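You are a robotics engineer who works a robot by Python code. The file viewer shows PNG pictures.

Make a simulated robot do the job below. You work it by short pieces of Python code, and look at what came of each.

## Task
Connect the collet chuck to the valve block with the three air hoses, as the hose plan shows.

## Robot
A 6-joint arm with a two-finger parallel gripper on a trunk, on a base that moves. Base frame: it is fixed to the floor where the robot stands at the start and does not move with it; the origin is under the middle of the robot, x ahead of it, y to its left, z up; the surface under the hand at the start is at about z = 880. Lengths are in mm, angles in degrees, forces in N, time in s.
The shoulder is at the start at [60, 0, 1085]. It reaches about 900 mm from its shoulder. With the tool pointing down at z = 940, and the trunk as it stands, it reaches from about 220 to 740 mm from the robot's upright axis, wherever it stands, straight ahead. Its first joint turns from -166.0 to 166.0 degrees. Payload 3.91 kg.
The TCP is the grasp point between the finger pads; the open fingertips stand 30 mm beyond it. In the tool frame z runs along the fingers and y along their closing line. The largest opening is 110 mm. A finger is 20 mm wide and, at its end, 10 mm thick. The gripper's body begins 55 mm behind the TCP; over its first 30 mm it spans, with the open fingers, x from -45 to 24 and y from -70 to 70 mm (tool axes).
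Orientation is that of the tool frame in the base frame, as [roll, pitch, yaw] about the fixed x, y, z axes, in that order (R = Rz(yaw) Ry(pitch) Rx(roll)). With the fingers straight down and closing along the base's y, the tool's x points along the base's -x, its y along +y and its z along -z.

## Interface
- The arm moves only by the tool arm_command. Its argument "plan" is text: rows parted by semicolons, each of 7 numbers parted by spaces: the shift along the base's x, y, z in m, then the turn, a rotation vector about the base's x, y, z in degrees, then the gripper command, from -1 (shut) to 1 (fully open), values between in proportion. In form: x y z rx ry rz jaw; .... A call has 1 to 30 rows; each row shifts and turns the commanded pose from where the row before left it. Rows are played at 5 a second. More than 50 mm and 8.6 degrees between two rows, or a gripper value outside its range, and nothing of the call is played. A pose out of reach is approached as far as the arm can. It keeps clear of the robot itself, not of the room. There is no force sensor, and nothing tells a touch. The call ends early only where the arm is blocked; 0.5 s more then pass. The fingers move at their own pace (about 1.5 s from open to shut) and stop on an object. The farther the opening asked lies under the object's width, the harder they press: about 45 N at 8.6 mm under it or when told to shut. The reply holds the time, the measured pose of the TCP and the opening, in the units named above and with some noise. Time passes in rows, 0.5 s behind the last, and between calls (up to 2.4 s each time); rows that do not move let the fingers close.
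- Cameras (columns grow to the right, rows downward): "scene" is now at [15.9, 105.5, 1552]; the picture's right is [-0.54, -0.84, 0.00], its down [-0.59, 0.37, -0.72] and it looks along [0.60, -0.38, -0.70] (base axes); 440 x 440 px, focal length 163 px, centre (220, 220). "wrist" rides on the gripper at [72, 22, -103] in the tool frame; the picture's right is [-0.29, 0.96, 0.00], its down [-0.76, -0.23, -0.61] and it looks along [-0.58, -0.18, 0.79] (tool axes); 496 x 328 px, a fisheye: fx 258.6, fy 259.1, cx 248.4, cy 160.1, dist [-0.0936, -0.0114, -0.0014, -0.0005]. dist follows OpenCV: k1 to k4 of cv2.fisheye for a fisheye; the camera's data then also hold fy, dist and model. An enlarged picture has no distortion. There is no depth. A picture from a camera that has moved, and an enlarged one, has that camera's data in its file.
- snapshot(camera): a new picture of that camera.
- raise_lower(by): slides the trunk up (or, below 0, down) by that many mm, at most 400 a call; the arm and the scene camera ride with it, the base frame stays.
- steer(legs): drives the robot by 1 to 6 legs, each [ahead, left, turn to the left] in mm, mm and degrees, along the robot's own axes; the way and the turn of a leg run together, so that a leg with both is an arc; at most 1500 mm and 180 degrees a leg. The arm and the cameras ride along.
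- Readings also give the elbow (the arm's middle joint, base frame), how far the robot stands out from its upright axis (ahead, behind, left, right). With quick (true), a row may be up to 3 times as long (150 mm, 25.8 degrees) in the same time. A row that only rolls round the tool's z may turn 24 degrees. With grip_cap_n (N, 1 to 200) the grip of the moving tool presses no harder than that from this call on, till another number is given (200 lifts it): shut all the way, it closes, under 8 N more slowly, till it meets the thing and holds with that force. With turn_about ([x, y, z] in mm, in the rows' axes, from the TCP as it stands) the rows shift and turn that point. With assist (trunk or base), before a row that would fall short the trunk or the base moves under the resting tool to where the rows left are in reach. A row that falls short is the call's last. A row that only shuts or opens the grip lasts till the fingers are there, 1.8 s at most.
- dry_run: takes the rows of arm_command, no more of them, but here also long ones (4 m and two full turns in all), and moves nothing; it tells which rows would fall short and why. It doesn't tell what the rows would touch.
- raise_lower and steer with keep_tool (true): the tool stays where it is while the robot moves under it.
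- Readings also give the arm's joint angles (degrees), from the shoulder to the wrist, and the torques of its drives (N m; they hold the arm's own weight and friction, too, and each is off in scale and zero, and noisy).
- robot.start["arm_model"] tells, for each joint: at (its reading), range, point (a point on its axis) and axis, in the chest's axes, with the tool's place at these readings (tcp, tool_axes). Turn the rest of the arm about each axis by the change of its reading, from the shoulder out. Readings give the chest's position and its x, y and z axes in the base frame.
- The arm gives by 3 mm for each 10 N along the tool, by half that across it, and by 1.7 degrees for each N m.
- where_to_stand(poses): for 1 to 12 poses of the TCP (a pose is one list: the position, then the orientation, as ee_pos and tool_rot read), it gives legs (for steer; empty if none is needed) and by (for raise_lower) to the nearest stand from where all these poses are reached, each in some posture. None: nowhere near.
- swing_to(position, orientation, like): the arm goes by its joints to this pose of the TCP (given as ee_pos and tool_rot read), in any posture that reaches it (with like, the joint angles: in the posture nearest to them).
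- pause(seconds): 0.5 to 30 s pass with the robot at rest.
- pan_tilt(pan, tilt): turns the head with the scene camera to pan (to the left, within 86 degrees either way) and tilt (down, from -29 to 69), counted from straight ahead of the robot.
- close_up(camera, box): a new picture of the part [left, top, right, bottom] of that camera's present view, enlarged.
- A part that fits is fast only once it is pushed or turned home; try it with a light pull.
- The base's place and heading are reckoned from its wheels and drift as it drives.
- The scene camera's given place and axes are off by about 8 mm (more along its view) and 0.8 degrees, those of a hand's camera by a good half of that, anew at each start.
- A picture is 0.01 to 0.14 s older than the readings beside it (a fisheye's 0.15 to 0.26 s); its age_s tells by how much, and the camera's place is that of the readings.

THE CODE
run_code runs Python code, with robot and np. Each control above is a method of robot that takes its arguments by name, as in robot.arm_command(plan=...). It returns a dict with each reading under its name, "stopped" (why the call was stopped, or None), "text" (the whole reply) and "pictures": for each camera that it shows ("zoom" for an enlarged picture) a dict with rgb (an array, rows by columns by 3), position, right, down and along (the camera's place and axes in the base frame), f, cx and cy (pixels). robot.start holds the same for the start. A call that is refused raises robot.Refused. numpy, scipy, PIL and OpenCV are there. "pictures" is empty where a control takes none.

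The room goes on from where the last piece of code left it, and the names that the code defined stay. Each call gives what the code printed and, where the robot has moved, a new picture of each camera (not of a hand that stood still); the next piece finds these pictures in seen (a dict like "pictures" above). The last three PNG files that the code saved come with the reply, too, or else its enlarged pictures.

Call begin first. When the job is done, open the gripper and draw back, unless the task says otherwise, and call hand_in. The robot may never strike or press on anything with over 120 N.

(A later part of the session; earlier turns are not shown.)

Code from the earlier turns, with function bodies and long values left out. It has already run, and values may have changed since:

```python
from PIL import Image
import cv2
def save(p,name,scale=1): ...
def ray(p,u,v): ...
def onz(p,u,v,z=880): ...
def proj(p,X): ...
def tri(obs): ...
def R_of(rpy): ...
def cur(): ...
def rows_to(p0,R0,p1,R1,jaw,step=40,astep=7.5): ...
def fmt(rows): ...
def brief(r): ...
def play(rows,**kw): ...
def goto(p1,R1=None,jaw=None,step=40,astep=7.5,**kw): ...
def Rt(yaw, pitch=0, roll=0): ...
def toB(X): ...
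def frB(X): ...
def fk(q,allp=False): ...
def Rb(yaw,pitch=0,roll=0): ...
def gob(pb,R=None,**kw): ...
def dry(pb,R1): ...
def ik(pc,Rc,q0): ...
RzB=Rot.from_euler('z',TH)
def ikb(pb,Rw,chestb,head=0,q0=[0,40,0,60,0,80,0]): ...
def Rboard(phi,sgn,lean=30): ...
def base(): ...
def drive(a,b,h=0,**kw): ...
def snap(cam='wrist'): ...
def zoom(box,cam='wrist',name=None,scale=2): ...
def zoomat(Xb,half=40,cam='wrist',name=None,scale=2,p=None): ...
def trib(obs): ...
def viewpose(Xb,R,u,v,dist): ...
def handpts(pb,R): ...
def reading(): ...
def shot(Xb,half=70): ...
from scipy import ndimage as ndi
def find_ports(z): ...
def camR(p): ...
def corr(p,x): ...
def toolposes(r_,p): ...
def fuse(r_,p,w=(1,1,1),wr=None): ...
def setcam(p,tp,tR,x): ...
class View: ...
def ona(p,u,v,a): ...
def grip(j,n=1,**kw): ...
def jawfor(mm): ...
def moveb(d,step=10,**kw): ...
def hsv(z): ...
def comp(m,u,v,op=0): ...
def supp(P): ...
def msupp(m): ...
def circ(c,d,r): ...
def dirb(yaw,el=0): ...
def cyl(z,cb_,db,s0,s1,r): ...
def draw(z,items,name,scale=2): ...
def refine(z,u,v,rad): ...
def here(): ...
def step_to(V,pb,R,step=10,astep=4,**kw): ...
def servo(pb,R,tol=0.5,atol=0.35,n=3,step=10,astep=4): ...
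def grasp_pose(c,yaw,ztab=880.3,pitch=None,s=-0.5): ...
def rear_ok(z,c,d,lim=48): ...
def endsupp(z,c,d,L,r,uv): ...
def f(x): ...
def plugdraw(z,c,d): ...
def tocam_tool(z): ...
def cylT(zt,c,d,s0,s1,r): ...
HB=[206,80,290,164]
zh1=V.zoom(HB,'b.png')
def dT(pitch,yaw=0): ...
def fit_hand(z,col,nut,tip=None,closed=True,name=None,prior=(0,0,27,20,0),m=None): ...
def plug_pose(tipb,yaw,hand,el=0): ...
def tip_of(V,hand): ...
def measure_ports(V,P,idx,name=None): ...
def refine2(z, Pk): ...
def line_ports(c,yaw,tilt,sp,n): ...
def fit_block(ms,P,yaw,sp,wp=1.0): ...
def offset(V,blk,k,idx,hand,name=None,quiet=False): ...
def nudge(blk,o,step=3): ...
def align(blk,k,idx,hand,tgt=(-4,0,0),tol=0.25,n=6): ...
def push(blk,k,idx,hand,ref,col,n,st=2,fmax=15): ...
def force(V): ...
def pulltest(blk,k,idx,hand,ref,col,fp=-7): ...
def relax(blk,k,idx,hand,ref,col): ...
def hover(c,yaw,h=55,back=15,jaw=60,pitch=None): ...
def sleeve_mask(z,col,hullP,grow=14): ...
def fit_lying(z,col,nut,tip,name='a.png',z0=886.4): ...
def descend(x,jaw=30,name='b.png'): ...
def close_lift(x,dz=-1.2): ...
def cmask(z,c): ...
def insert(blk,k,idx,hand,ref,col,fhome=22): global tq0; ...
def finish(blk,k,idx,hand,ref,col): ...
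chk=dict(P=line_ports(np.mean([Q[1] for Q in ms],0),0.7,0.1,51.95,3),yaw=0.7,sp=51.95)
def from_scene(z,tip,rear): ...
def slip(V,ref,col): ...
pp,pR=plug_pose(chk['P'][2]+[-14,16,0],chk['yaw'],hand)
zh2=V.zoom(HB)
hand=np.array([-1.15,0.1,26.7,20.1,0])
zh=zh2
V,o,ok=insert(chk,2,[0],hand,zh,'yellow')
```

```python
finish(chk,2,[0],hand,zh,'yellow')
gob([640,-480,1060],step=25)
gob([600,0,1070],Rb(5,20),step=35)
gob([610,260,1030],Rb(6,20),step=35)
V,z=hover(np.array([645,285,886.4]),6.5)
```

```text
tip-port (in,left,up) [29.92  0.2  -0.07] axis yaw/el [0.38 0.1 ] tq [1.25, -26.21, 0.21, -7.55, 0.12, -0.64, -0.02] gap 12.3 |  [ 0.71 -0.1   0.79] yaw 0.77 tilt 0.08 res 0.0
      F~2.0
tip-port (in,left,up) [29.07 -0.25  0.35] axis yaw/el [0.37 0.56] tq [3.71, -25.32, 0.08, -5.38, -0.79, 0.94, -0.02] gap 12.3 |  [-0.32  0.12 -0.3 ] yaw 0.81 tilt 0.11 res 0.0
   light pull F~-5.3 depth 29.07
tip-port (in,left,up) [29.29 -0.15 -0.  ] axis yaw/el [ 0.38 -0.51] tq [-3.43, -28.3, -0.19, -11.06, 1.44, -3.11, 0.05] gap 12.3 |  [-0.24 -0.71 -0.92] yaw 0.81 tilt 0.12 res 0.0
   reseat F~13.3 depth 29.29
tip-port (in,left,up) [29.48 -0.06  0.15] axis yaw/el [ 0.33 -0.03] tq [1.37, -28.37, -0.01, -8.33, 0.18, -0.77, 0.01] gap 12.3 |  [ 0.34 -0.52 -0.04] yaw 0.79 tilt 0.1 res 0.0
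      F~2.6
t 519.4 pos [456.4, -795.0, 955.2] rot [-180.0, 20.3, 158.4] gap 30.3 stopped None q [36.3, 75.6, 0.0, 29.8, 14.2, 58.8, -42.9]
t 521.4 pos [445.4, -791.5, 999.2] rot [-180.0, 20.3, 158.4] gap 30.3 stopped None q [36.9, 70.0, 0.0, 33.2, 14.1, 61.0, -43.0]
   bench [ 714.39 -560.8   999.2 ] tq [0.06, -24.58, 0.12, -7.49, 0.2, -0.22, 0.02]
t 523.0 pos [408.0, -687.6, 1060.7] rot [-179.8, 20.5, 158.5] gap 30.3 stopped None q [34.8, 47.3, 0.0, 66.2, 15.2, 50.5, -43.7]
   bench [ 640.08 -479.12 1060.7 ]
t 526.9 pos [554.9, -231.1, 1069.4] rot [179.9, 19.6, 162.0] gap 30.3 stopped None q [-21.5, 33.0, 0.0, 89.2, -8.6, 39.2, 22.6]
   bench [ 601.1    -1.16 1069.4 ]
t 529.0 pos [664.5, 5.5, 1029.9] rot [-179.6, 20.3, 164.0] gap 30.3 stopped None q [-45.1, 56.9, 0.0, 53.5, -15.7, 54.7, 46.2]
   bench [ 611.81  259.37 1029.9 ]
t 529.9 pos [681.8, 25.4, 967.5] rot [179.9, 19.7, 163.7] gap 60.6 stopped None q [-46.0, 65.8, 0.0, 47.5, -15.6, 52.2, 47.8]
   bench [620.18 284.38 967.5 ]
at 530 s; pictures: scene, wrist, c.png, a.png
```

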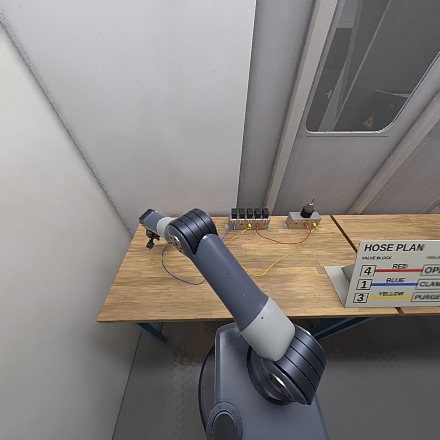

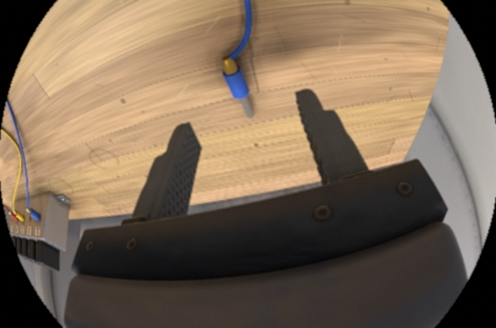

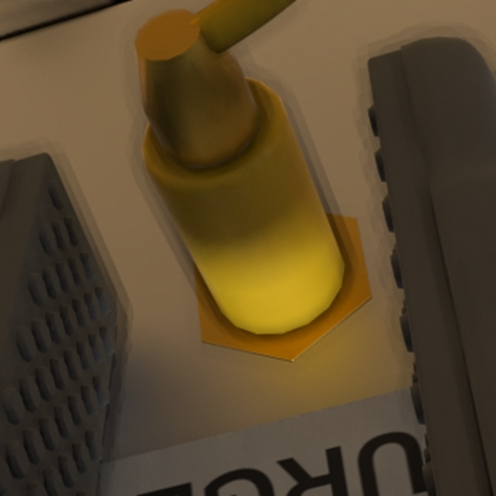

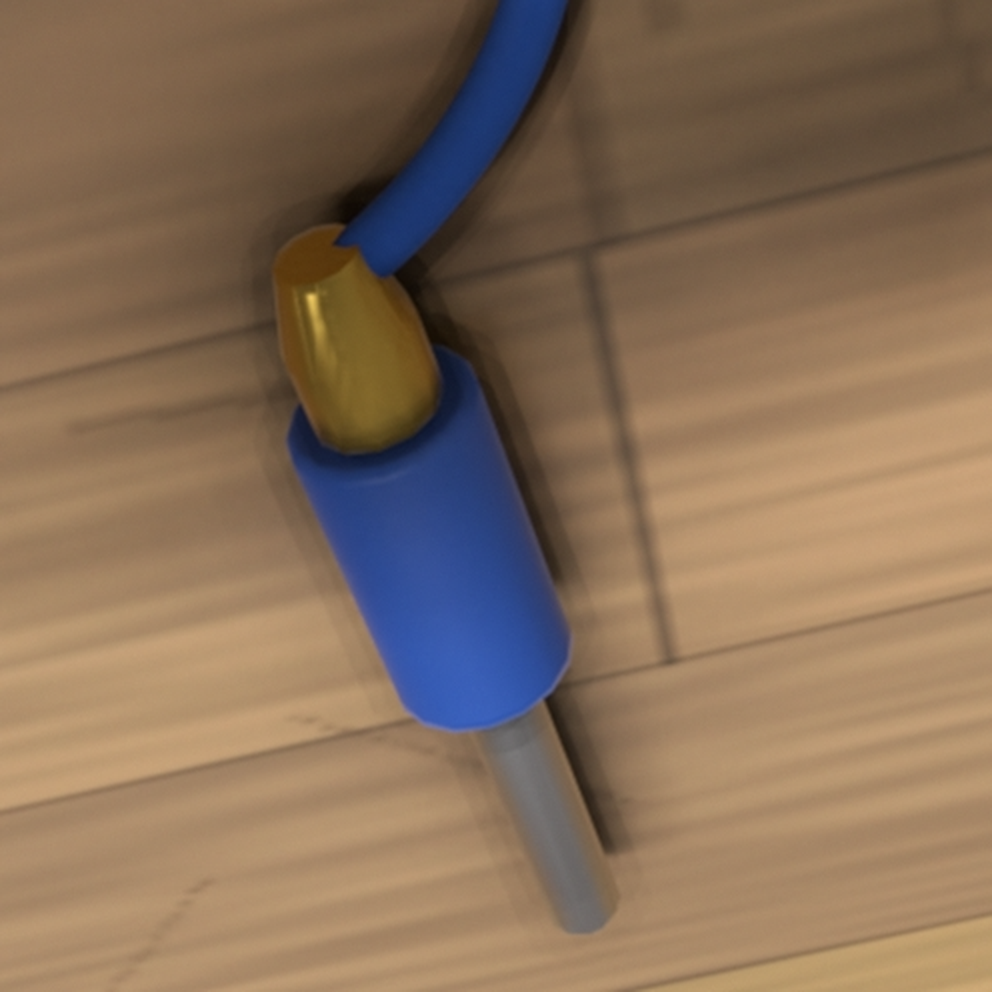

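```python
xl=fit_lying(z,'blue',(316,255),(590,932),name='c.png')
V,zg=descend(xl)
```

```text
lying [643.93 280.64 886.67   5.8    0.19] rms 0.28
t 531.2 pos [681.4, 25.2, 967.7] rot [179.9, 19.6, 164.2] gap 30.5 stopped None q [-45.9, 65.7, 0.0, 47.7, -15.5, 52.0, 47.1]
servo [632.08 279.69 926.4 ] err [-1.14  0.14  0.02] 0.1 gap 30.5 q [-45.1, 70.7, 0.0, 45.3, -16.6, 49.4, 48.5]
servo [633.33 278.61 912.13] err [ 0.11 -0.94 -0.25] 0.06 gap 30.7 q [-44.9, 72.2, 0.0, 45.0, -16.8, 48.2, 48.8]
plug in tool [-1.37  0.97 27.6 ] [0.14, -24.06, -0.11, -6.27, -0.26, -0.14, -0.03]
at 537 s; pictures: scene, wrist, c.png, b.png
```

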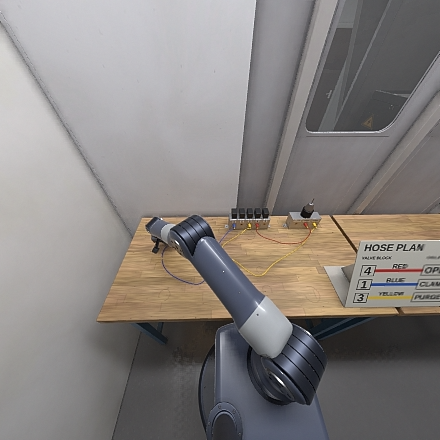

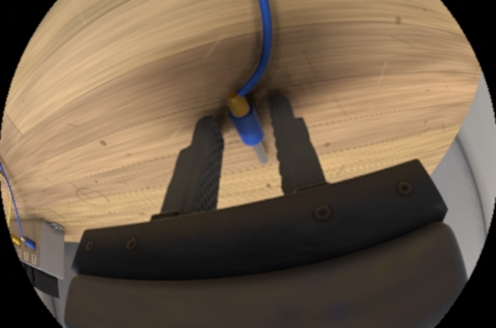

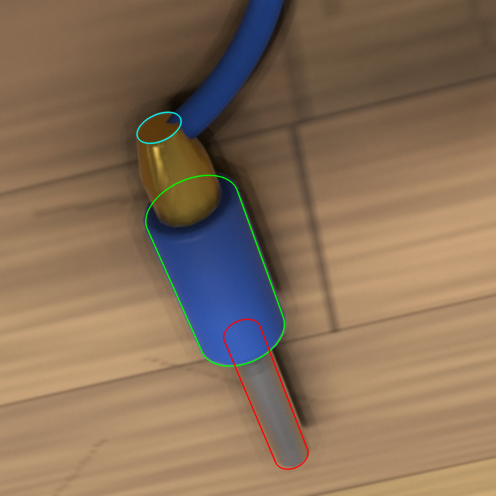

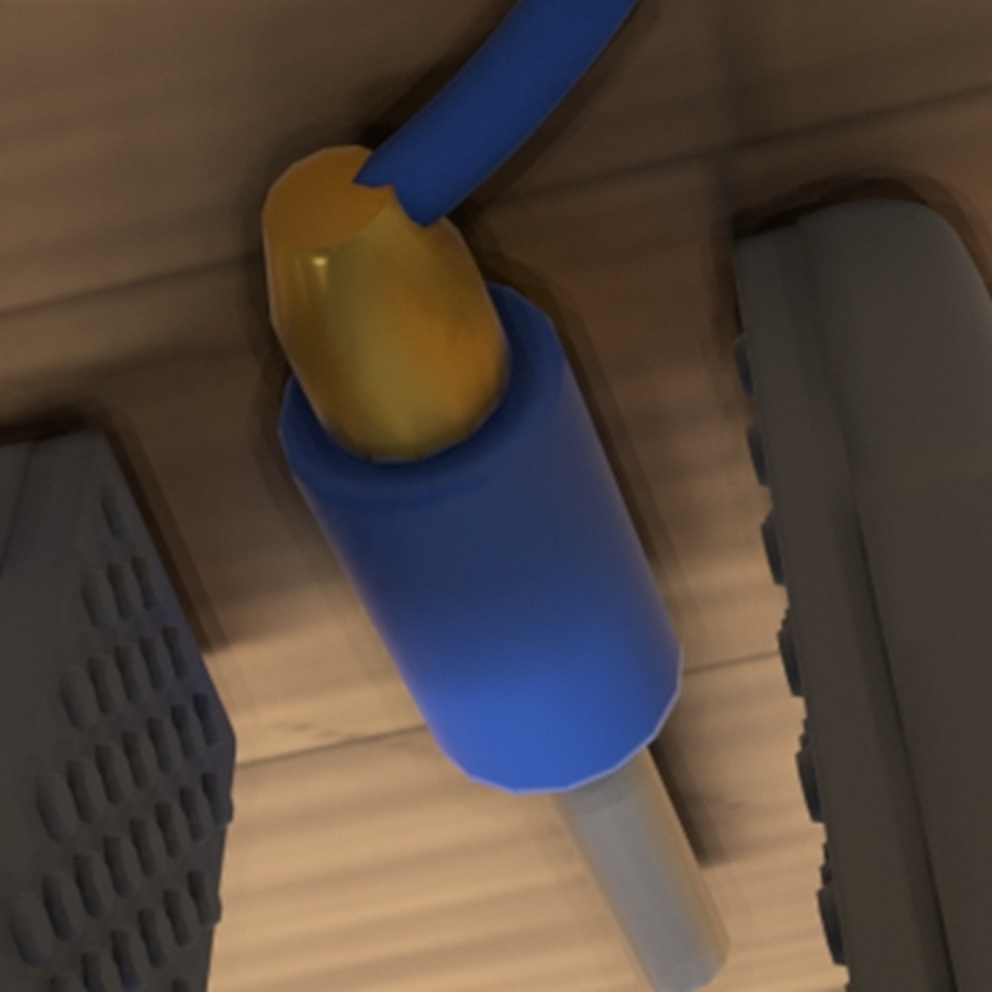

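```python
V,zh,dzg=close_lift(xl,dz=-0.4)
gob([540,270,1080],Rb(6,20),step=20)
gob([420,130,1130],Rb(6,20),step=20)
gob([440,-120,1130],Rb(0,20),step=20)
gob([580,-400,1030],Rb(0,20),step=20)
hand=np.array([-1.15,0.1,26.7,20.1,0])
pp,pR=plug_pose(chk['P'][0]+[-14,16,0],chk['yaw'],hand)
gob(pp+[-25,0,10],pR,step=20)
V=servo(pp,pR,tol=1.5,n=2)
o=offset(V,chk,0,[0],hand,'a.png');print(slip(V,zh,'blue'))
zh2=V.zoom(HB);Image.fromarray(np.concatenate([zh1['rgb'],zh2['rgb']],1)).save('c.png');print(slip(V,zh1,'blue'))
zs=zoom([130,185,350,330],'scene','b.png')
```

```text
t 537.0 pos [691.1, 15.7, 910.3] rot [180.0, 20.2, 163.3] gap 30.5 stopped None q [-45.0, 72.1, 0.0, 45.3, -17.0, 48.0, 49.0]
   bench [632.49 278.98 910.3 ] tq [-0.58, -24.3, -0.09, -6.03, -0.11, -0.1, 0.01]
t 538.0 pos [691.5, 15.9, 910.4] rot [179.7, 20.1, 163.0] gap 12.3 stopped None q [-44.9, 72.0, 0.0, 45.5, -16.6, 47.6, 48.8]
at grip [632.38 278.94 911.42] plug below tcp 24.751626937285323 [-0.05, -24.17, 0.0, -6.19, -0.18, -0.1, -0.02]
t 540.1 pos [691.0, 15.3, 957.0] rot [179.6, 20.1, 163.0] gap 12.3 stopped None q [-44.8, 67.5, 0.0, 46.1, -15.6, 51.3, 47.4]
   bench [632.55 278.57 957.  ] tq [-0.07, -24.56, 0.0, -6.54, -0.23, -0.28, 0.01]
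t 542.6 pos [601.4, 42.6, 1080.5] rot [-179.9, 20.1, 163.4] gap 12.3 stopped None q [-51.1, 47.1, 0.0, 62.5, -17.0, 57.0, 53.0]
   bench [ 539.32  269.5  1080.5 ]
t 545.2 pos [438.0, -40.5, 1131.2] rot [-180.0, 19.7, 163.2] gap 12.3 stopped None q [-51.7, 17.9, 0.0, 98.6, -18.2, 50.9, 55.8]
   bench [ 420.16  130.2  1131.2 ]
t 549.0 pos [359.8, -279.1, 1130.1] rot [-179.8, 20.0, 158.1] gap 12.4 stopped None q [-11.2, 0.4, 0.0, 118.3, -5.7, 41.8, 14.2]
   bench [ 439.22 -120.17 1130.1 ]
t 553.4 pos [385.3, -591.1, 1029.1] rot [179.8, 20.1, 157.4] gap 12.4 stopped None q [30.6, 38.5, 0.0, 88.7, 17.3, 36.6, -43.0]
   bench [ 582.17 -398.66 1029.1 ]
t 555.1 pos [438.9, -658.5, 964.9] rot [-179.9, 20.3, 158.0] gap 12.4 stopped None q [30.4, 55.4, 0.0, 70.3, 16.6, 37.8, -42.6]
   bench [ 657.49 -440.41  964.9 ]
servo [ 682.18 -439.54  954.37] err [0.23 0.45 0.09] 0.19 gap 12.4 q [29.0, 58.9, 0.0, 64.8, 15.6, 39.6, -40.6]
tip-port (in,left,up) [-13.55  16.38   0.08] axis yaw/el [0.17 0.06] tq [0.0, -22.16, 0.02, -5.96, 0.18, -0.31, 0.02] gap 12.4 |  [0.12 0.38 0.06] yaw 0.8 tilt 0.1 res 0.0
[0.1  0.09]
[0.31 0.36]
at 558 s; pictures: scene, wrist, a.png, c.png, b.png
```

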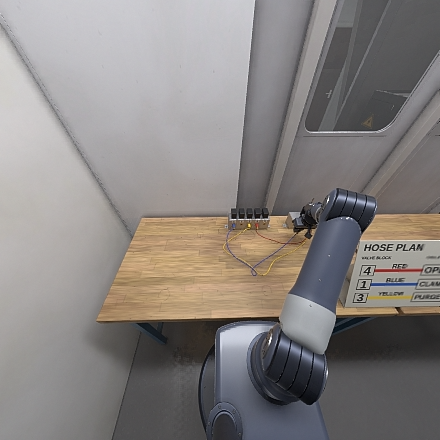

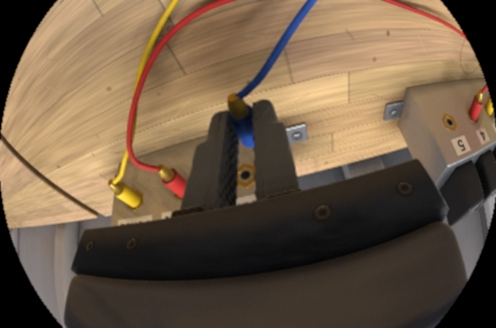

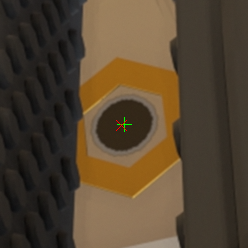

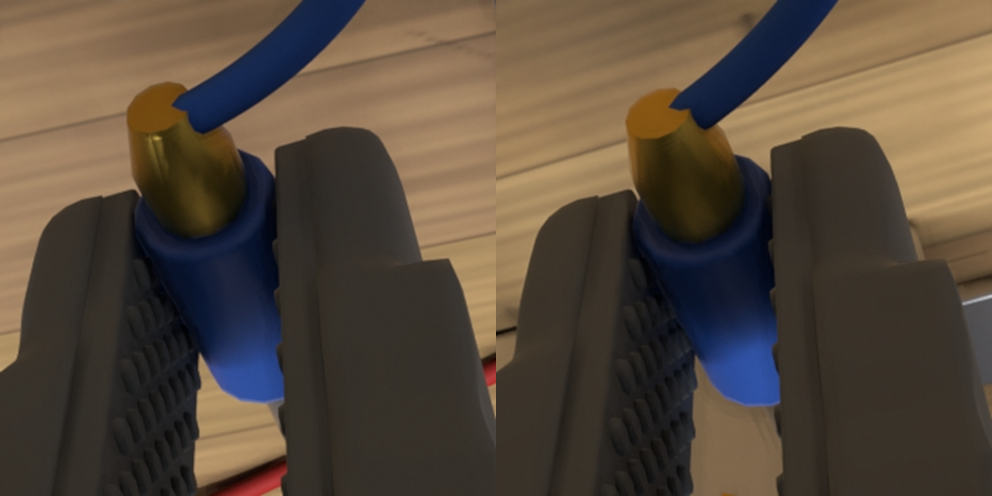

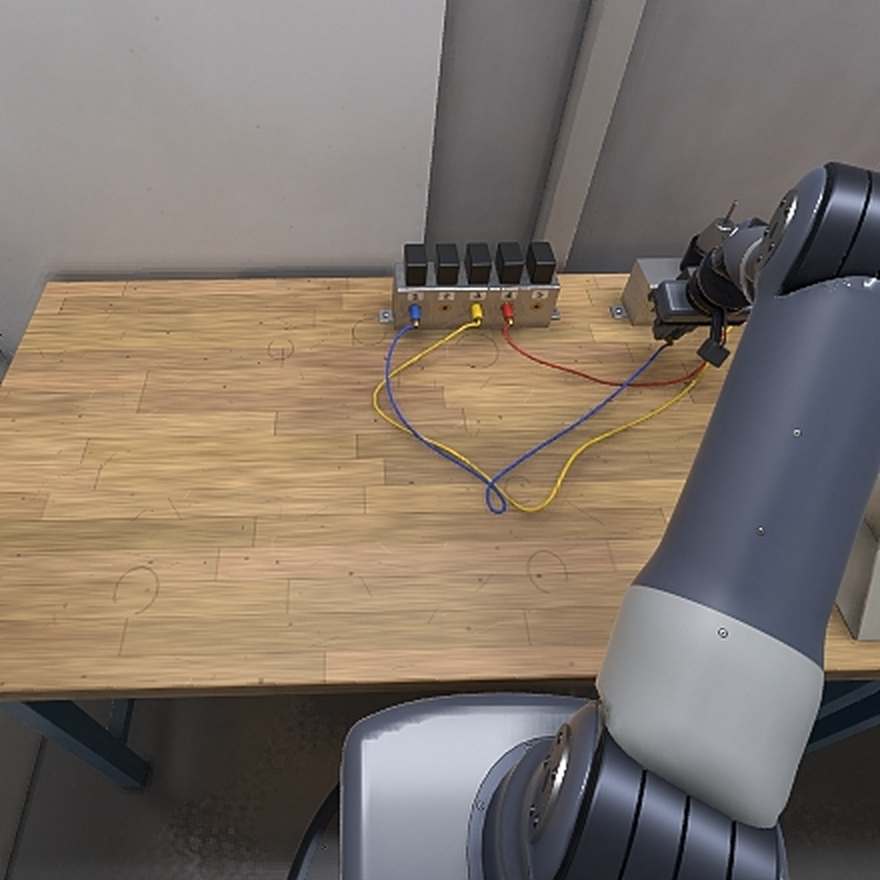

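```python
hand=np.array([-2.0,0.1,26.9,20.1,0]);zh=zh2
sh=[]
for d in ([3,1,0],[3,-1,0]):
    nudge(chk,d);V=View();Q=fit_block(measure_ports(V,chk['P'],[0]),chk['P'],chk['yaw'],chk['sp']);sh.append(Q[0]-chk['P'][0])
chk['P']=chk['P']+(np.sum(sh,0)+[0.12,0.38,0.06])/3
_fb=fit_block
def fit_block(ms,P,yaw,sp,wp=1.0):
    if not ms: print('block shift none');return P
    return _fb(ms,P,yaw,sp,wp)
V,o,ok=insert(chk,0,[],hand,zh,'blue');print(ok)
V.zoom([206,90,290,174],'a.png',1)
```

```text
block shift [-0.25  0.3  -0.52] yaw 0.81 tilt 0.11 res 0.0
block shift [-0.21  0.65 -0.59] yaw 0.81 tilt 0.11 res 0.0
tip-port (in,left,up) [-6.28 -0.95  0.56] axis yaw/el [-0.34 -0.43] tq [0.16, -23.0, 0.02, -6.55, 0.18, -0.32, -0.01] gap 12.4 |  none
tip-port (in,left,up) [-4.64 -0.21 -0.38] axis yaw/el [-0.38 -0.37] tq [0.25, -22.97, 0.04, -6.04, 0.15, -0.35, 0.02] gap 12.4 |  none
tip-port (in,left,up) [-1.36 -0.2   0.16] axis yaw/el [-0.41 -0.36] tq [0.06, -22.99, -0.03, -6.23, 0.19, -0.27, 0.0] gap 12.4 |  none
      F~-0.4
tip-port (in,left,up) [ 0.17  0.3  -0.53] axis yaw/el [-0.32 -0.37] tq [-0.04, -22.98, 0.09, -6.45, 0.17, -0.34, -0.01] gap 12.4 |  none
      F~-0.0
tip-port (in,left,up) [ 2.27  0.07 -0.09] axis yaw/el [-0.3  -0.39] tq [0.07, -23.23, 0.06, -6.3, 0.14, -0.32, -0.03] gap 12.4 |  none
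      F~-0.1
tip-port (in,left,up) [ 3.35  0.41 -0.22] axis yaw/el [-0.51 -0.44] tq [-1.09, -23.24, 0.17, -6.15, 0.37, -0.2, -0.01] gap 12.4 |  none
      F~-0.7
tip-port (in,left,up) [ 5.98 -0.3  -0.01] axis yaw/el [-0.54 -0.26] tq [-1.78, -22.27, 0.16, -5.61, 0.41, 0.05, -0.07] gap 12.4 |  none
      F~-1.8
tip-port (in,left,up) [8.05 0.52 0.02] axis yaw/el [-0.34 -0.21] tq [-0.64, -21.55, 0.05, -6.18, 0.28, -0.21, -0.03] gap 12.4 |  none
      F~-0.6 slip [0.1  0.01] None
tip-port (in,left,up) [10.04  0.49  0.47] axis yaw/el [-0.2  -0.35] tq [-1.04, -22.51, 0.03, -7.4, 0.43, -1.07, 0.04] gap 12.4 |  none
      F~3.3 slip [0.1  0.01] None
tip-port (in,left,up) [14.06 -0.18 -0.46] axis yaw/el [-0.29 -0.36] tq [-0.46, -22.32, 0.23, -6.8, 0.33, -0.81, 0.02] gap 12.4 |  none
      F~2.1 slip [0.   0.01] None
tip-port (in,left,up) [15.68 -0.46  0.32] axis yaw/el [-0.39 -0.54] tq [-1.08, -23.88, 0.2, -7.92, 0.55, -1.17, 0.02] gap 12.4 |  none
      F~3.8 slip [0.1 0. ] None
tip-port (in,left,up) [17.25 -0.41 -0.16] axis yaw/el [-0.31 -0.69] tq [-2.51, -23.68, -0.02, -8.63, 0.84, -1.95, 0.06] gap 12.4 |  none
      F~7.3 slip [0.1 0. ] None
tip-port (in,left,up) [18.35 -0.62  0.16] axis yaw/el [-0.25 -0.88] tq [-3.5, -23.88, 0.18, -9.97, 1.23, -2.6, 0.07] gap 12.4 |  none
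      F~10.3 slip [0.31 0.  ] None
tip-port (in,left,up) [23.94 -0.01  0.25] axis yaw/el [-0.25 -0.69] tq [-2.6, -23.4, 0.23, -8.9, 0.97, -1.94, 0.05] gap 12.4 |  none
      F~7.3 slip [0.21 0.  ] None
tip-port (in,left,up) [26.91 -0.54  0.38] axis yaw/el [-0.27 -0.75] tq [-2.81, -23.68, 0.33, -9.03, 1.05, -1.94, 0.02] gap 12.4 |  none
      F~7.3 slip [0.21 0.04] None
tip-port (in,left,up) [28.03 -0.28  0.25] axis yaw/el [-0.22 -0.86] tq [-3.46, -24.31, 0.27, -9.97, 1.21, -2.42, 0.02] gap 12.4 |  none
      F~9.5 slip [0.1  0.01] None
tip-port (in,left,up) [27.69 -0.63  0.22] axis yaw/el [-0.17 -1.08] tq [-5.32, -24.97, 0.24, -11.86, 1.78, -3.52, 0.04] gap 12.4 |  none
      F~14.5 slip [0.1  0.01] None
tip-port (in,left,up) [27.89 -0.23  0.73] axis yaw/el [-0.19 -1.32] tq [-6.37, -24.23, 0.09, -12.59, 2.1, -4.31, 0.03] gap 12.4 |  none
      F~18.2 slip [0.1  0.01] None
tip-port (in,left,up) [28.14 -0.02 -0.1 ] axis yaw/el [-0.2  -1.76] tq [-8.0, -26.0, 0.21, -14.41, 2.61, -5.2, 0.04] gap 12.4 |  none
      F~22.2 slip [0.1  0.05] None
True
at 583 s; pictures: scene, wrist, a.png
```

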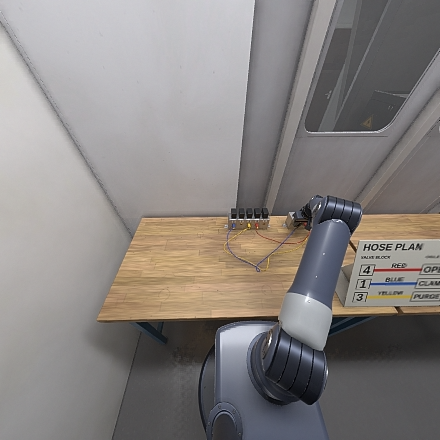

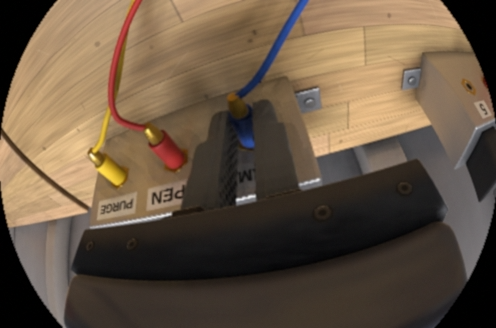

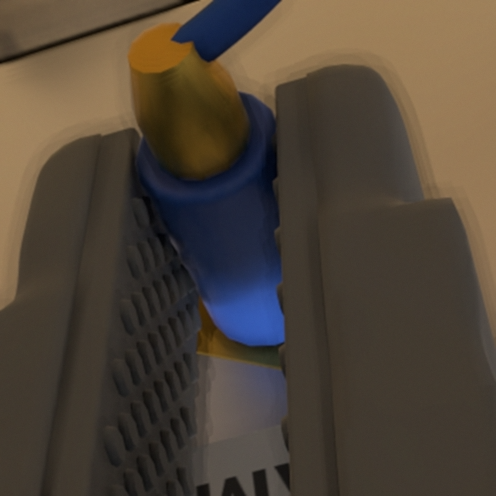

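```python
finish(chk,0,[],hand,zh,'blue')
gob([620,-400,1080],step=25,jaw=1)
gob([470,-230,1040],Rb(0,8),step=25)
V=View();save(V.p,'a.png',2)
zc=V.at([490,-190,885],60,'b.png')
```

```text
tip-port (in,left,up) [27.89  0.11  0.26] axis yaw/el [-0.11 -0.37] tq [-1.19, -23.03, -0.08, -6.89, 0.5, -0.79, 0.01] gap 12.4 |  none
      F~2.0
tip-port (in,left,up) [28.35 -0.17  0.55] axis yaw/el [-0.01  0.13] tq [4.33, -23.13, 0.1, -4.49, -0.91, 0.61, 0.04] gap 12.4 |  none
   light pull F~-4.4 depth 28.35
tip-port (in,left,up) [28.17 -0.01 -0.16] axis yaw/el [ 0.13 -0.94] tq [-2.2, -24.71, -0.01, -11.21, 1.09, -3.46, 0.13] gap 12.4 |  none
   reseat F~14.3 depth 28.17
tip-port (in,left,up) [27.79  0.61  0.66] axis yaw/el [ 0.1  -0.31] tq [2.13, -24.03, 0.01, -6.97, -0.13, -0.79, 0.08] gap 12.4 |  none
      F~2.0
t 597.6 pos [492.4, -698.9, 955.4] rot [179.4, 19.8, 158.2] gap 30.5 stopped None q [28.7, 65.3, 0.0, 51.2, 13.7, 47.2, -37.4]
t 599.6 pos [481.7, -694.6, 1000.1] rot [179.5, 19.8, 158.3] gap 30.5 stopped None q [29.2, 59.8, 0.0, 53.9, 13.3, 50.1, -37.0]
   bench [ 710.84 -457.39 1000.1 ] tq [0.49, -22.33, 0.23, -6.99, 0.18, -0.17, -0.01]
t 601.3 pos [420.6, -604.2, 1078.3] rot [179.7, 19.9, 158.1] gap 109.9 stopped None q [28.3, 38.0, 0.0, 79.0, 13.5, 46.3, -37.0]
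   bench [ 619.8  -397.25 1078.3 ]
t 603.8 pos [345.4, -394.3, 1039.9] rot [-179.8, 7.9, 157.6] gap 109.9 stopped None q [11.1, 21.0, 0.0, 112.5, 2.2, 38.7, -12.8]
   bench [ 470.   -232.11 1039.9 ]
at 604 s; pictures: scene, wrist, c.png, a.png, b.png
```

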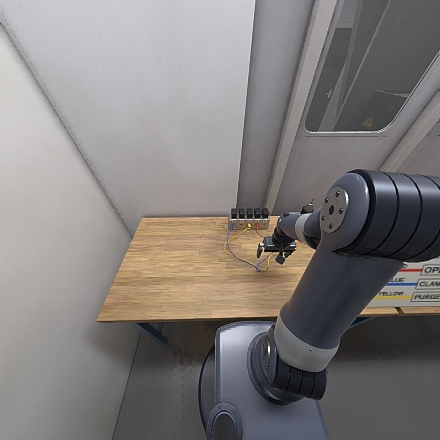

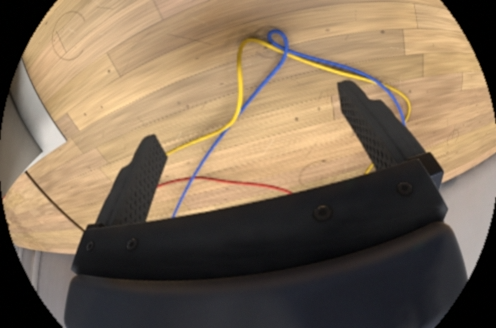

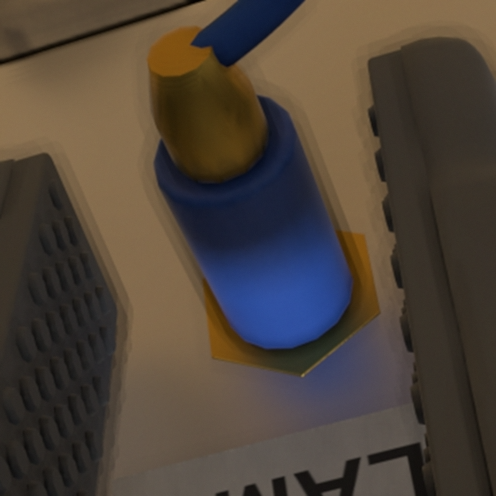

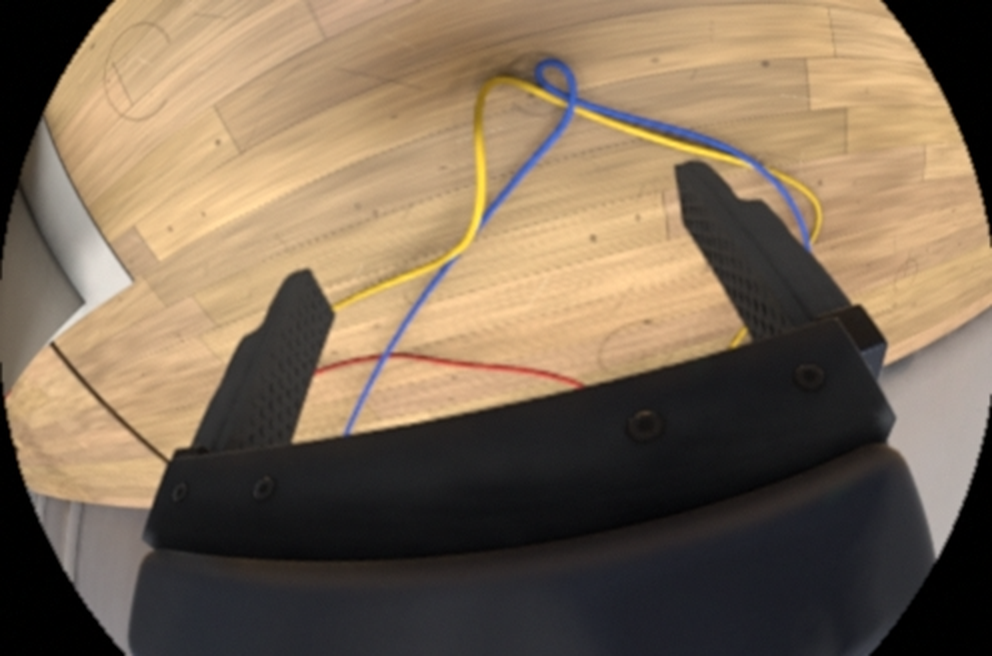

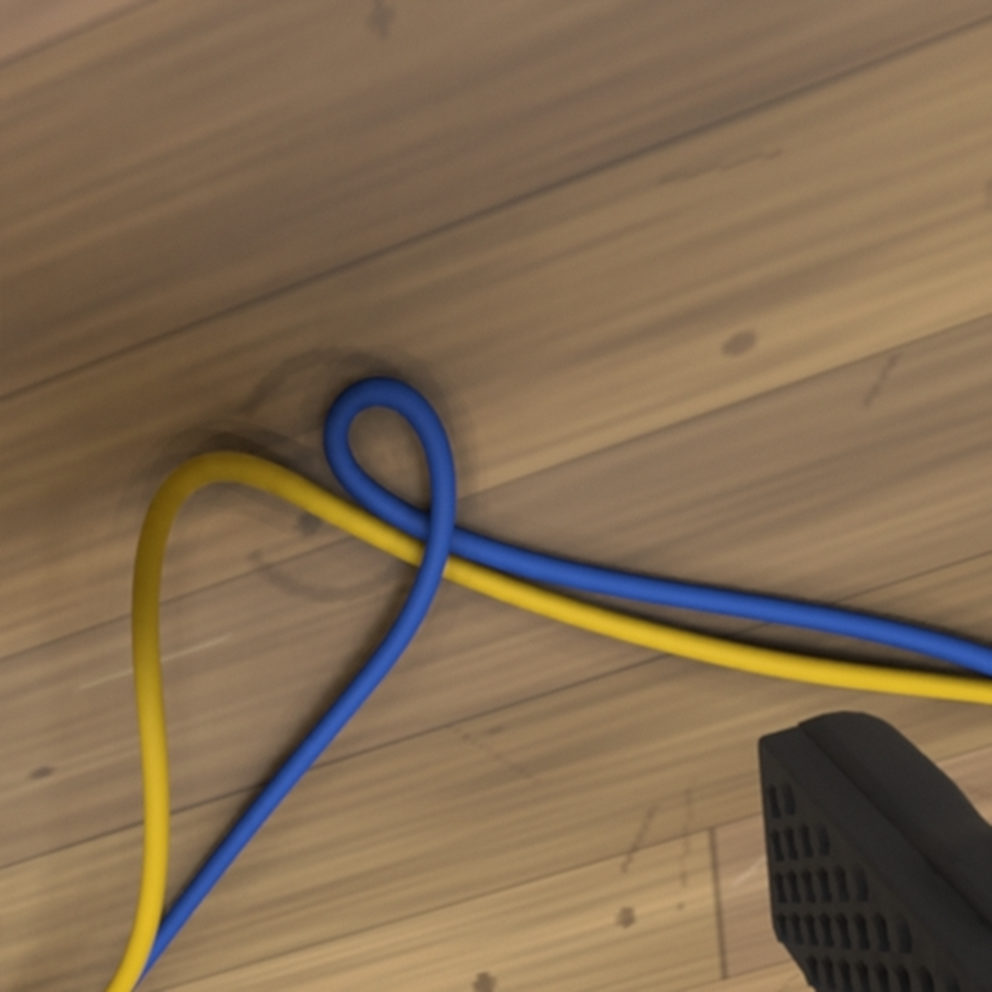

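```python
VH1=V;zH1=V.zoom([130,0,430,230])
gob([450,-100,1060],Rb(-25,22),step=25)
VH2=View();zH2=VH2.zoom([100,0,400,200],'a.png')
gob([520,60,1030],Rb(-70,35),step=25)
VH3=View();zH3=VH3.zoom([100,0,400,200],'b.png');save(zH1,'c.png',2)
```

```text
t 606.6 pos [376.0, -264.7, 1060.8] rot [179.9, 22.2, 132.2] gap 109.9 stopped None q [-21.4, 13.6, 0.0, 120.7, -29.4, 33.5, 69.6]
   bench [ 448.68 -100.66 1060.8 ]
t 609.2 pos [505.0, -142.8, 1027.8] rot [-179.7, 35.1, 87.7] gap 109.9 stopped None q [-43.5, 46.3, 0.0, 80.1, -33.4, 72.6, 129.0]
   bench [ 521.21   61.33 1027.8 ]
at 610 s; pictures: scene, wrist, a.png, b.png, c.png
```

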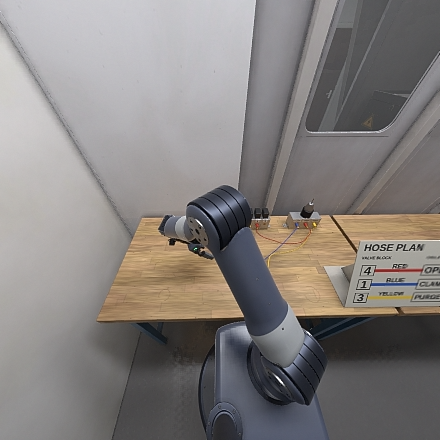

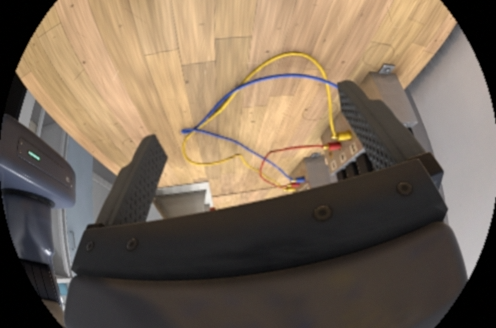

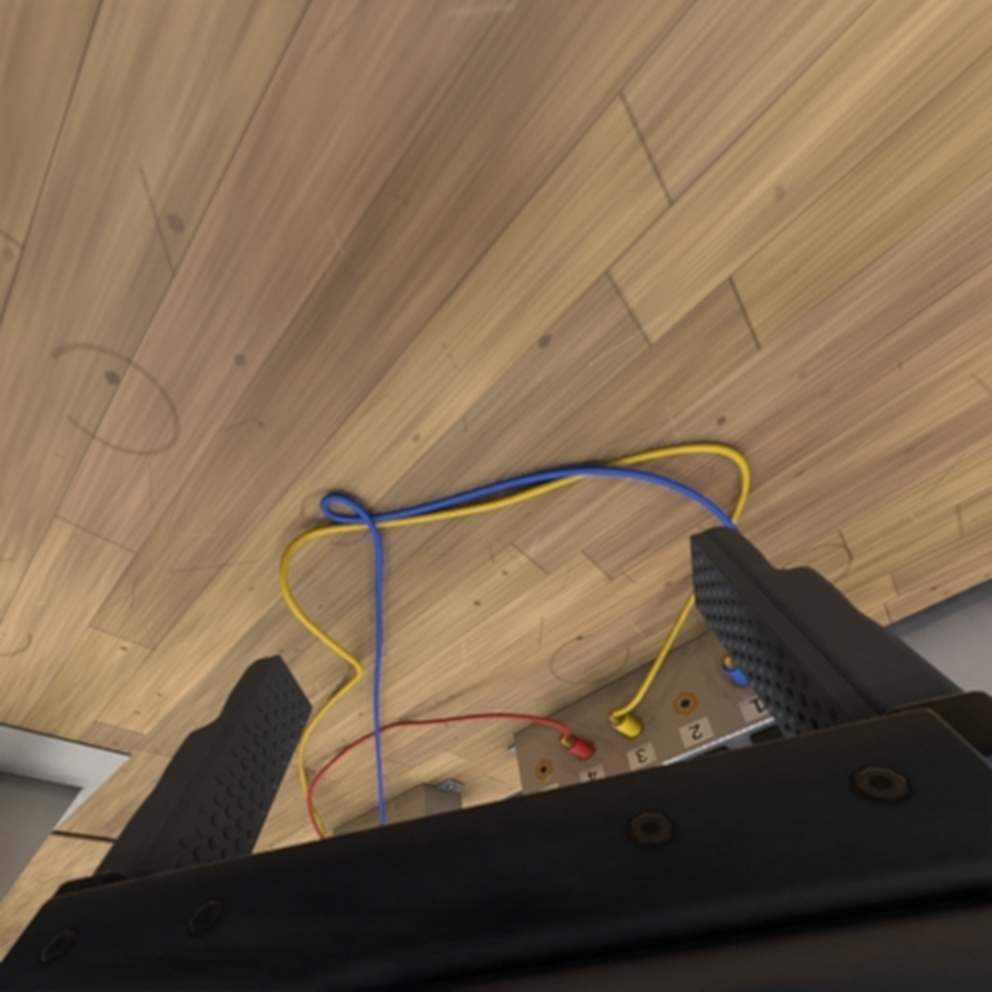

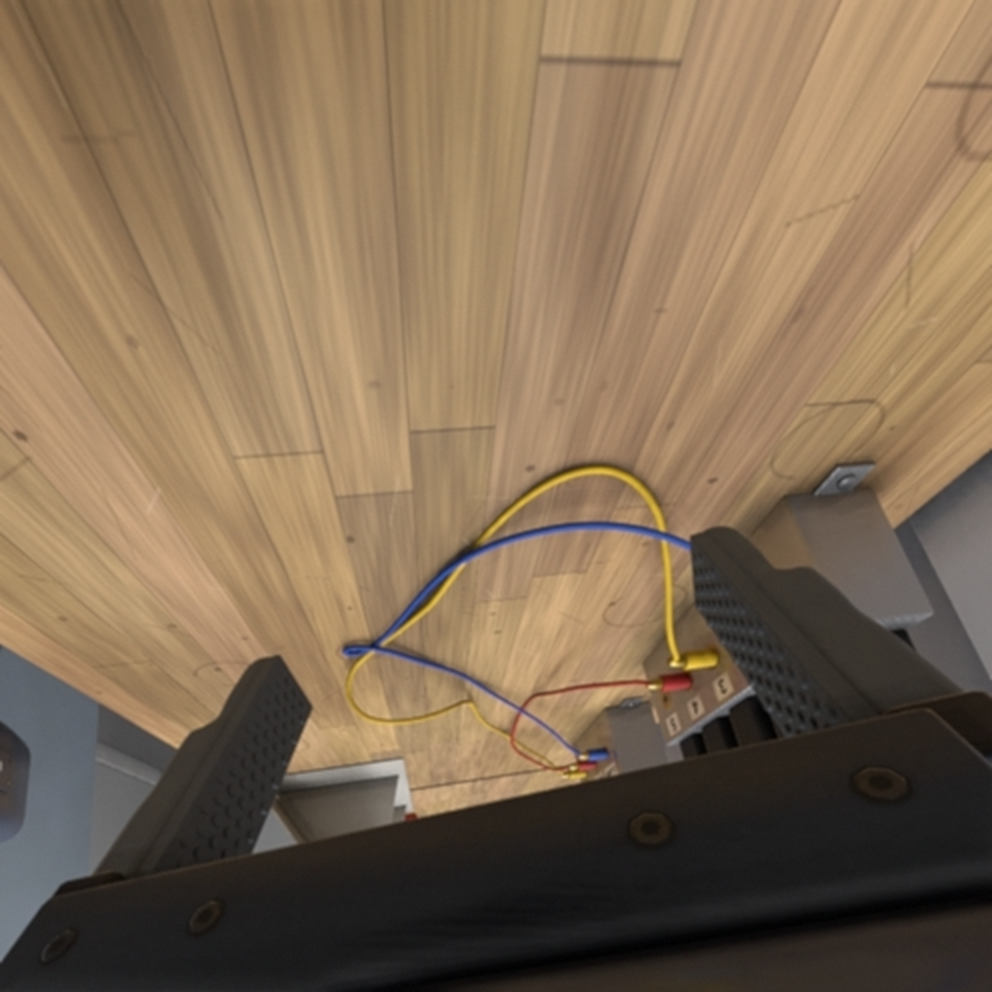

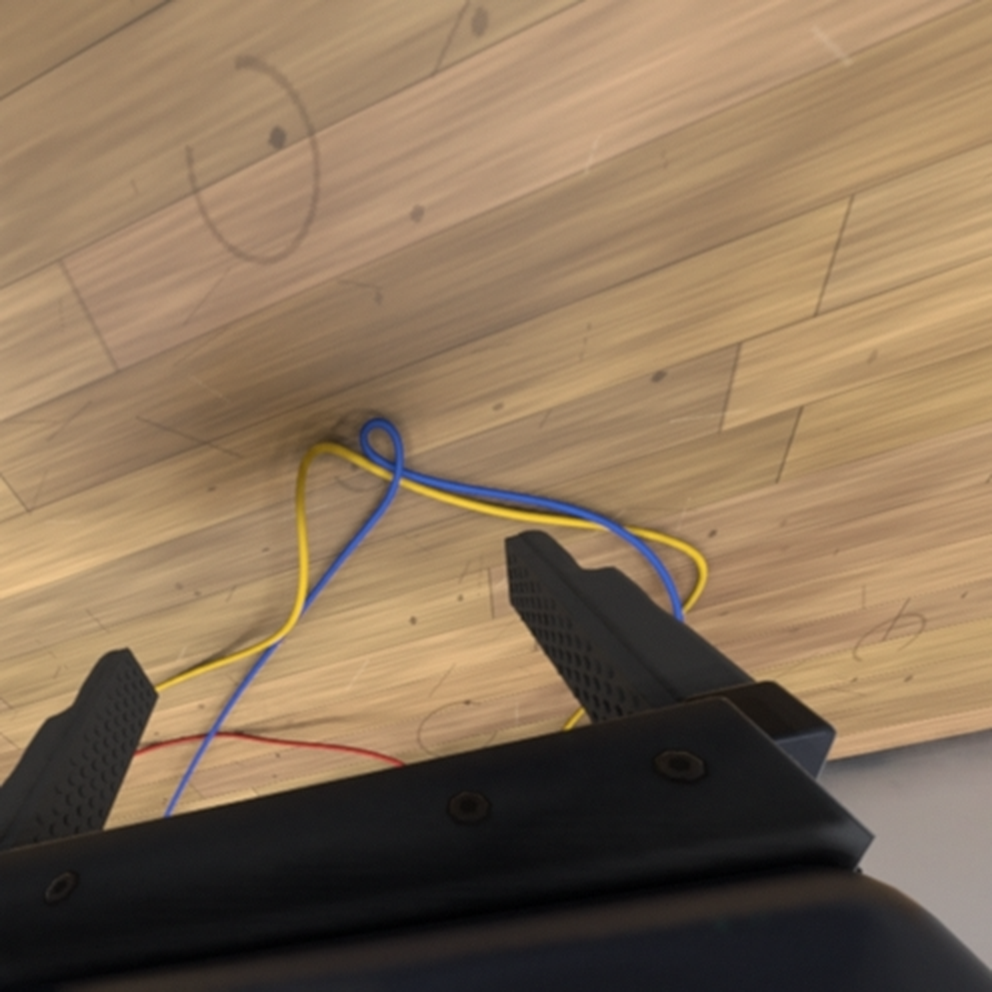

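```python
def hmask(z,c):
    h=hsv(z);H,S,Vv=h[...,0],h[...,1],h[...,2]
    if c=='blue': return (H>100)&(H<130)&(S>70)&(Vv>70)
    if c=='red': return ((H>170)|(H<6))&(S>115)&(Vv>70)
    if c=='yellow': return (H>=20)&(H<32)&(S>150)&(Vv>110)
def carve(views,box=((420,750),(-700,20),(880,990)),st=2.0,minv=2):
    A,B,Z=np.meshgrid(*[np.arange(l,h,st) for l,h in box],indexing='ij');Pb=np.stack([A.ravel(),B.ravel(),Z.ravel()],1);Pw=Pb@RzB.as_matrix().T
    out={};UV=[proj(z,Pw) for z in views]
    for c in ('blue','yellow','red'):
        yes=np.zeros(len(Pb),int);no=np.zeros(len(Pb),int)
        for z,uv in zip(views,UV):
            m=ndi.binary_dilation(hmask(z,c),iterations=1);h=hsv(z)
            unk=ndi.binary_dilation(((h[...,2]<85)&(h[...,1]<90))|sum(hmask(z,k) for k in ('blue','yellow','red')).astype(bool),iterations=1)
            u=uv[:,0].astype(int);v=uv[:,1].astype(int);ins=(u>=0)&(v>=0)&(u<m.shape[1])&(v<m.shape[0])&((Pw-z['position'])@z['along']>0);u=np.clip(u,0,m.shape[1]-1);v=np.clip(v,0,m.shape[0]-1)
            yes+=ins&m[v,u];no+=ins&~unk[v,u]
        out[c]=Pb[(yes>=minv)&(no==0)]
    return out
def plot_h(H,name):
    im=np.full((1000,1100,3),255,np.uint8);col=dict(blue=(0,0,255),yellow=(220,170,0),red=(230,0,0));s=1.25
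    for b in range(-800,51,50):
        x=int((60-b)*s);cv2.line(im,(x,0),(x,999),(220,220,220),1);cv2.putText(im,str(b),(x+2,12),0,0.4,(0,0,0),1)
    for a in range(300,751,50):
        y=int((780-a)*s);cv2.line(im,(0,y),(1099,y),(220,220,220),1);cv2.putText(im,str(a),(2,y-2),0,0.4,(0,0,0),1)
    for zz in range(880,1001,20):
        y=int(950-(zz-880)*2);cv2.line(im,(0,y),(1099,y),(220,220,220),1);cv2.putText(im,str(zz),(2,y-2),0,0.4,(0,0,0),1)
    for c,P in H.items():
        for a,b,zz in P:
            cv2.circle(im,(int((60-b)*s),int((780-a)*s)),1,col[c],-1);cv2.circle(im,(int((60-b)*s),int(950-(zz-880)*2)),1,col[c],-1)
    Image.fromarray(im).save(name)
H=carve([zH1,zH2,zH3]);plot_h(H,'a.png')
```

```text
at 610 s; pictures: a.png
```

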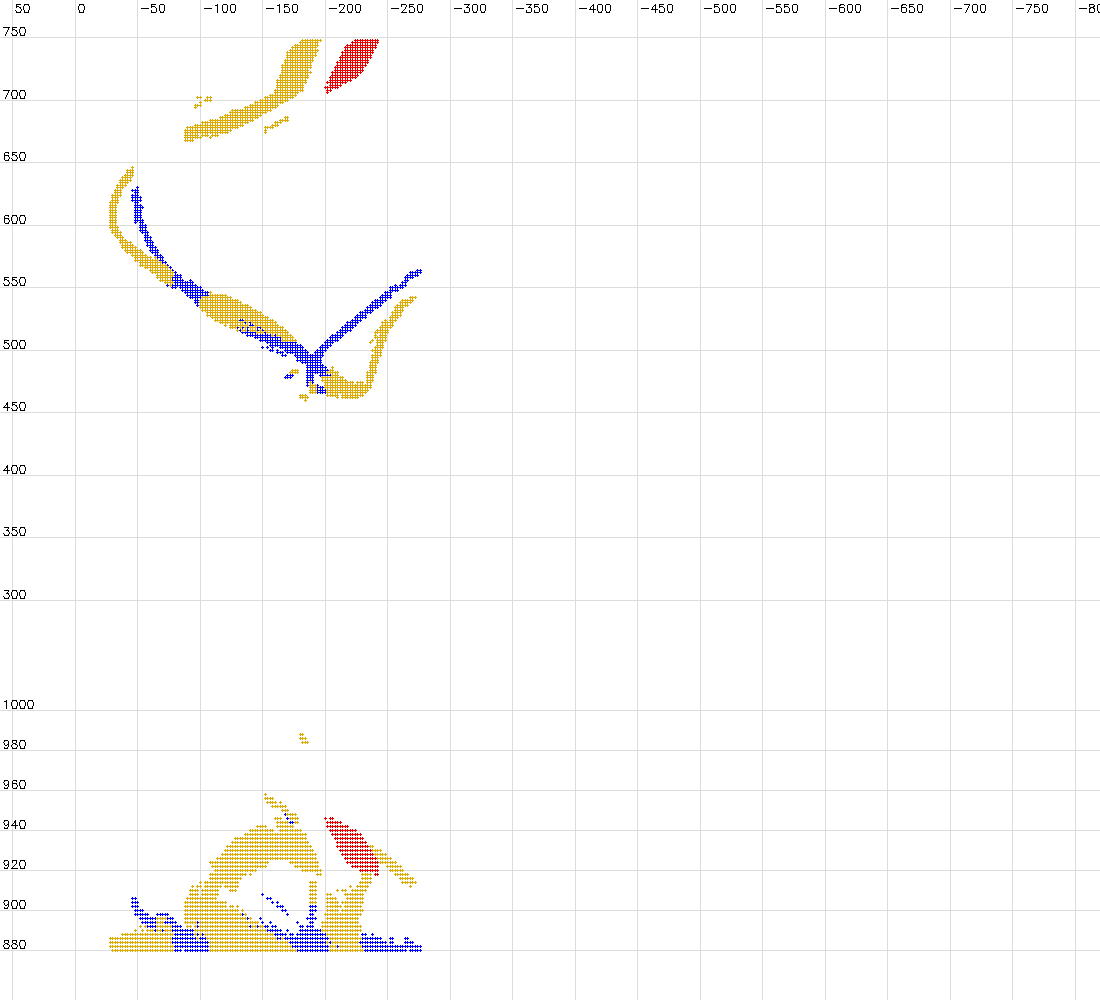

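```python
Y=H['yellow'];Y=Y[(Y[:,0]>470)&(Y[:,0]<550)&(Y[:,1]<-226)]
for a0 in range(472,550,8):
    s_=Y[(Y[:,0]>=a0)&(Y[:,0]<a0+8)]
    if len(s_):print(s_.mean(0),s_.std(0))
gob([480,-100,1080],Rb(-25,10),step=30,jaw=jawfor(50))
gob([497,-238,1010],Rb(-18,0),step=20)
V=View();z=V.at([505,-242,932],70);draw(z,[(proj(z,[frB(p) for p in ([495,-239,932],[515,-246,930])]),(0,255,0))],'a.png')
```

```text
[ 474.59 -234.49  916.98] [ 2.26  2.72 13.85]
[ 483.07 -237.43  925.93] [2.17 1.84 1.65]
[ 490.91 -239.39  926.85] [2.21 2.06 1.71]
[ 498.88 -241.53  926.88] [2.29 2.12 1.76]
[ 507.06 -243.94  927.28] [2.13 2.69 2.06]
[ 515.12 -246.73  925.95] [2.12 2.99 2.  ]
[ 522.97 -252.11  922.97] [2.11 2.98 2.11]
[ 531.16 -258.    919.74] [2.28 2.34 1.9 ]
[ 538.52 -264.65  915.94] [1.97 3.61 1.79]
t 611.5 pos [405.3, -277.4, 1082.6] rot [179.8, 10.0, 132.0] gap 50.3 stopped None q [-14.0, 17.2, 0.0, 108.0, -8.3, 47.1, 44.7]
   bench [ 480.6  -101.18 1082.6 ]
t 613.6 pos [368.1, -410.2, 1010.6] rot [-179.9, 0.1, 139.9] gap 50.3 stopped None q [10.4, 31.2, 0.0, 103.4, -0.1, 45.3, 7.2]
   bench [ 497.06 -238.11 1010.6 ]
at 614 s; pictures: scene, wrist, a.png
```

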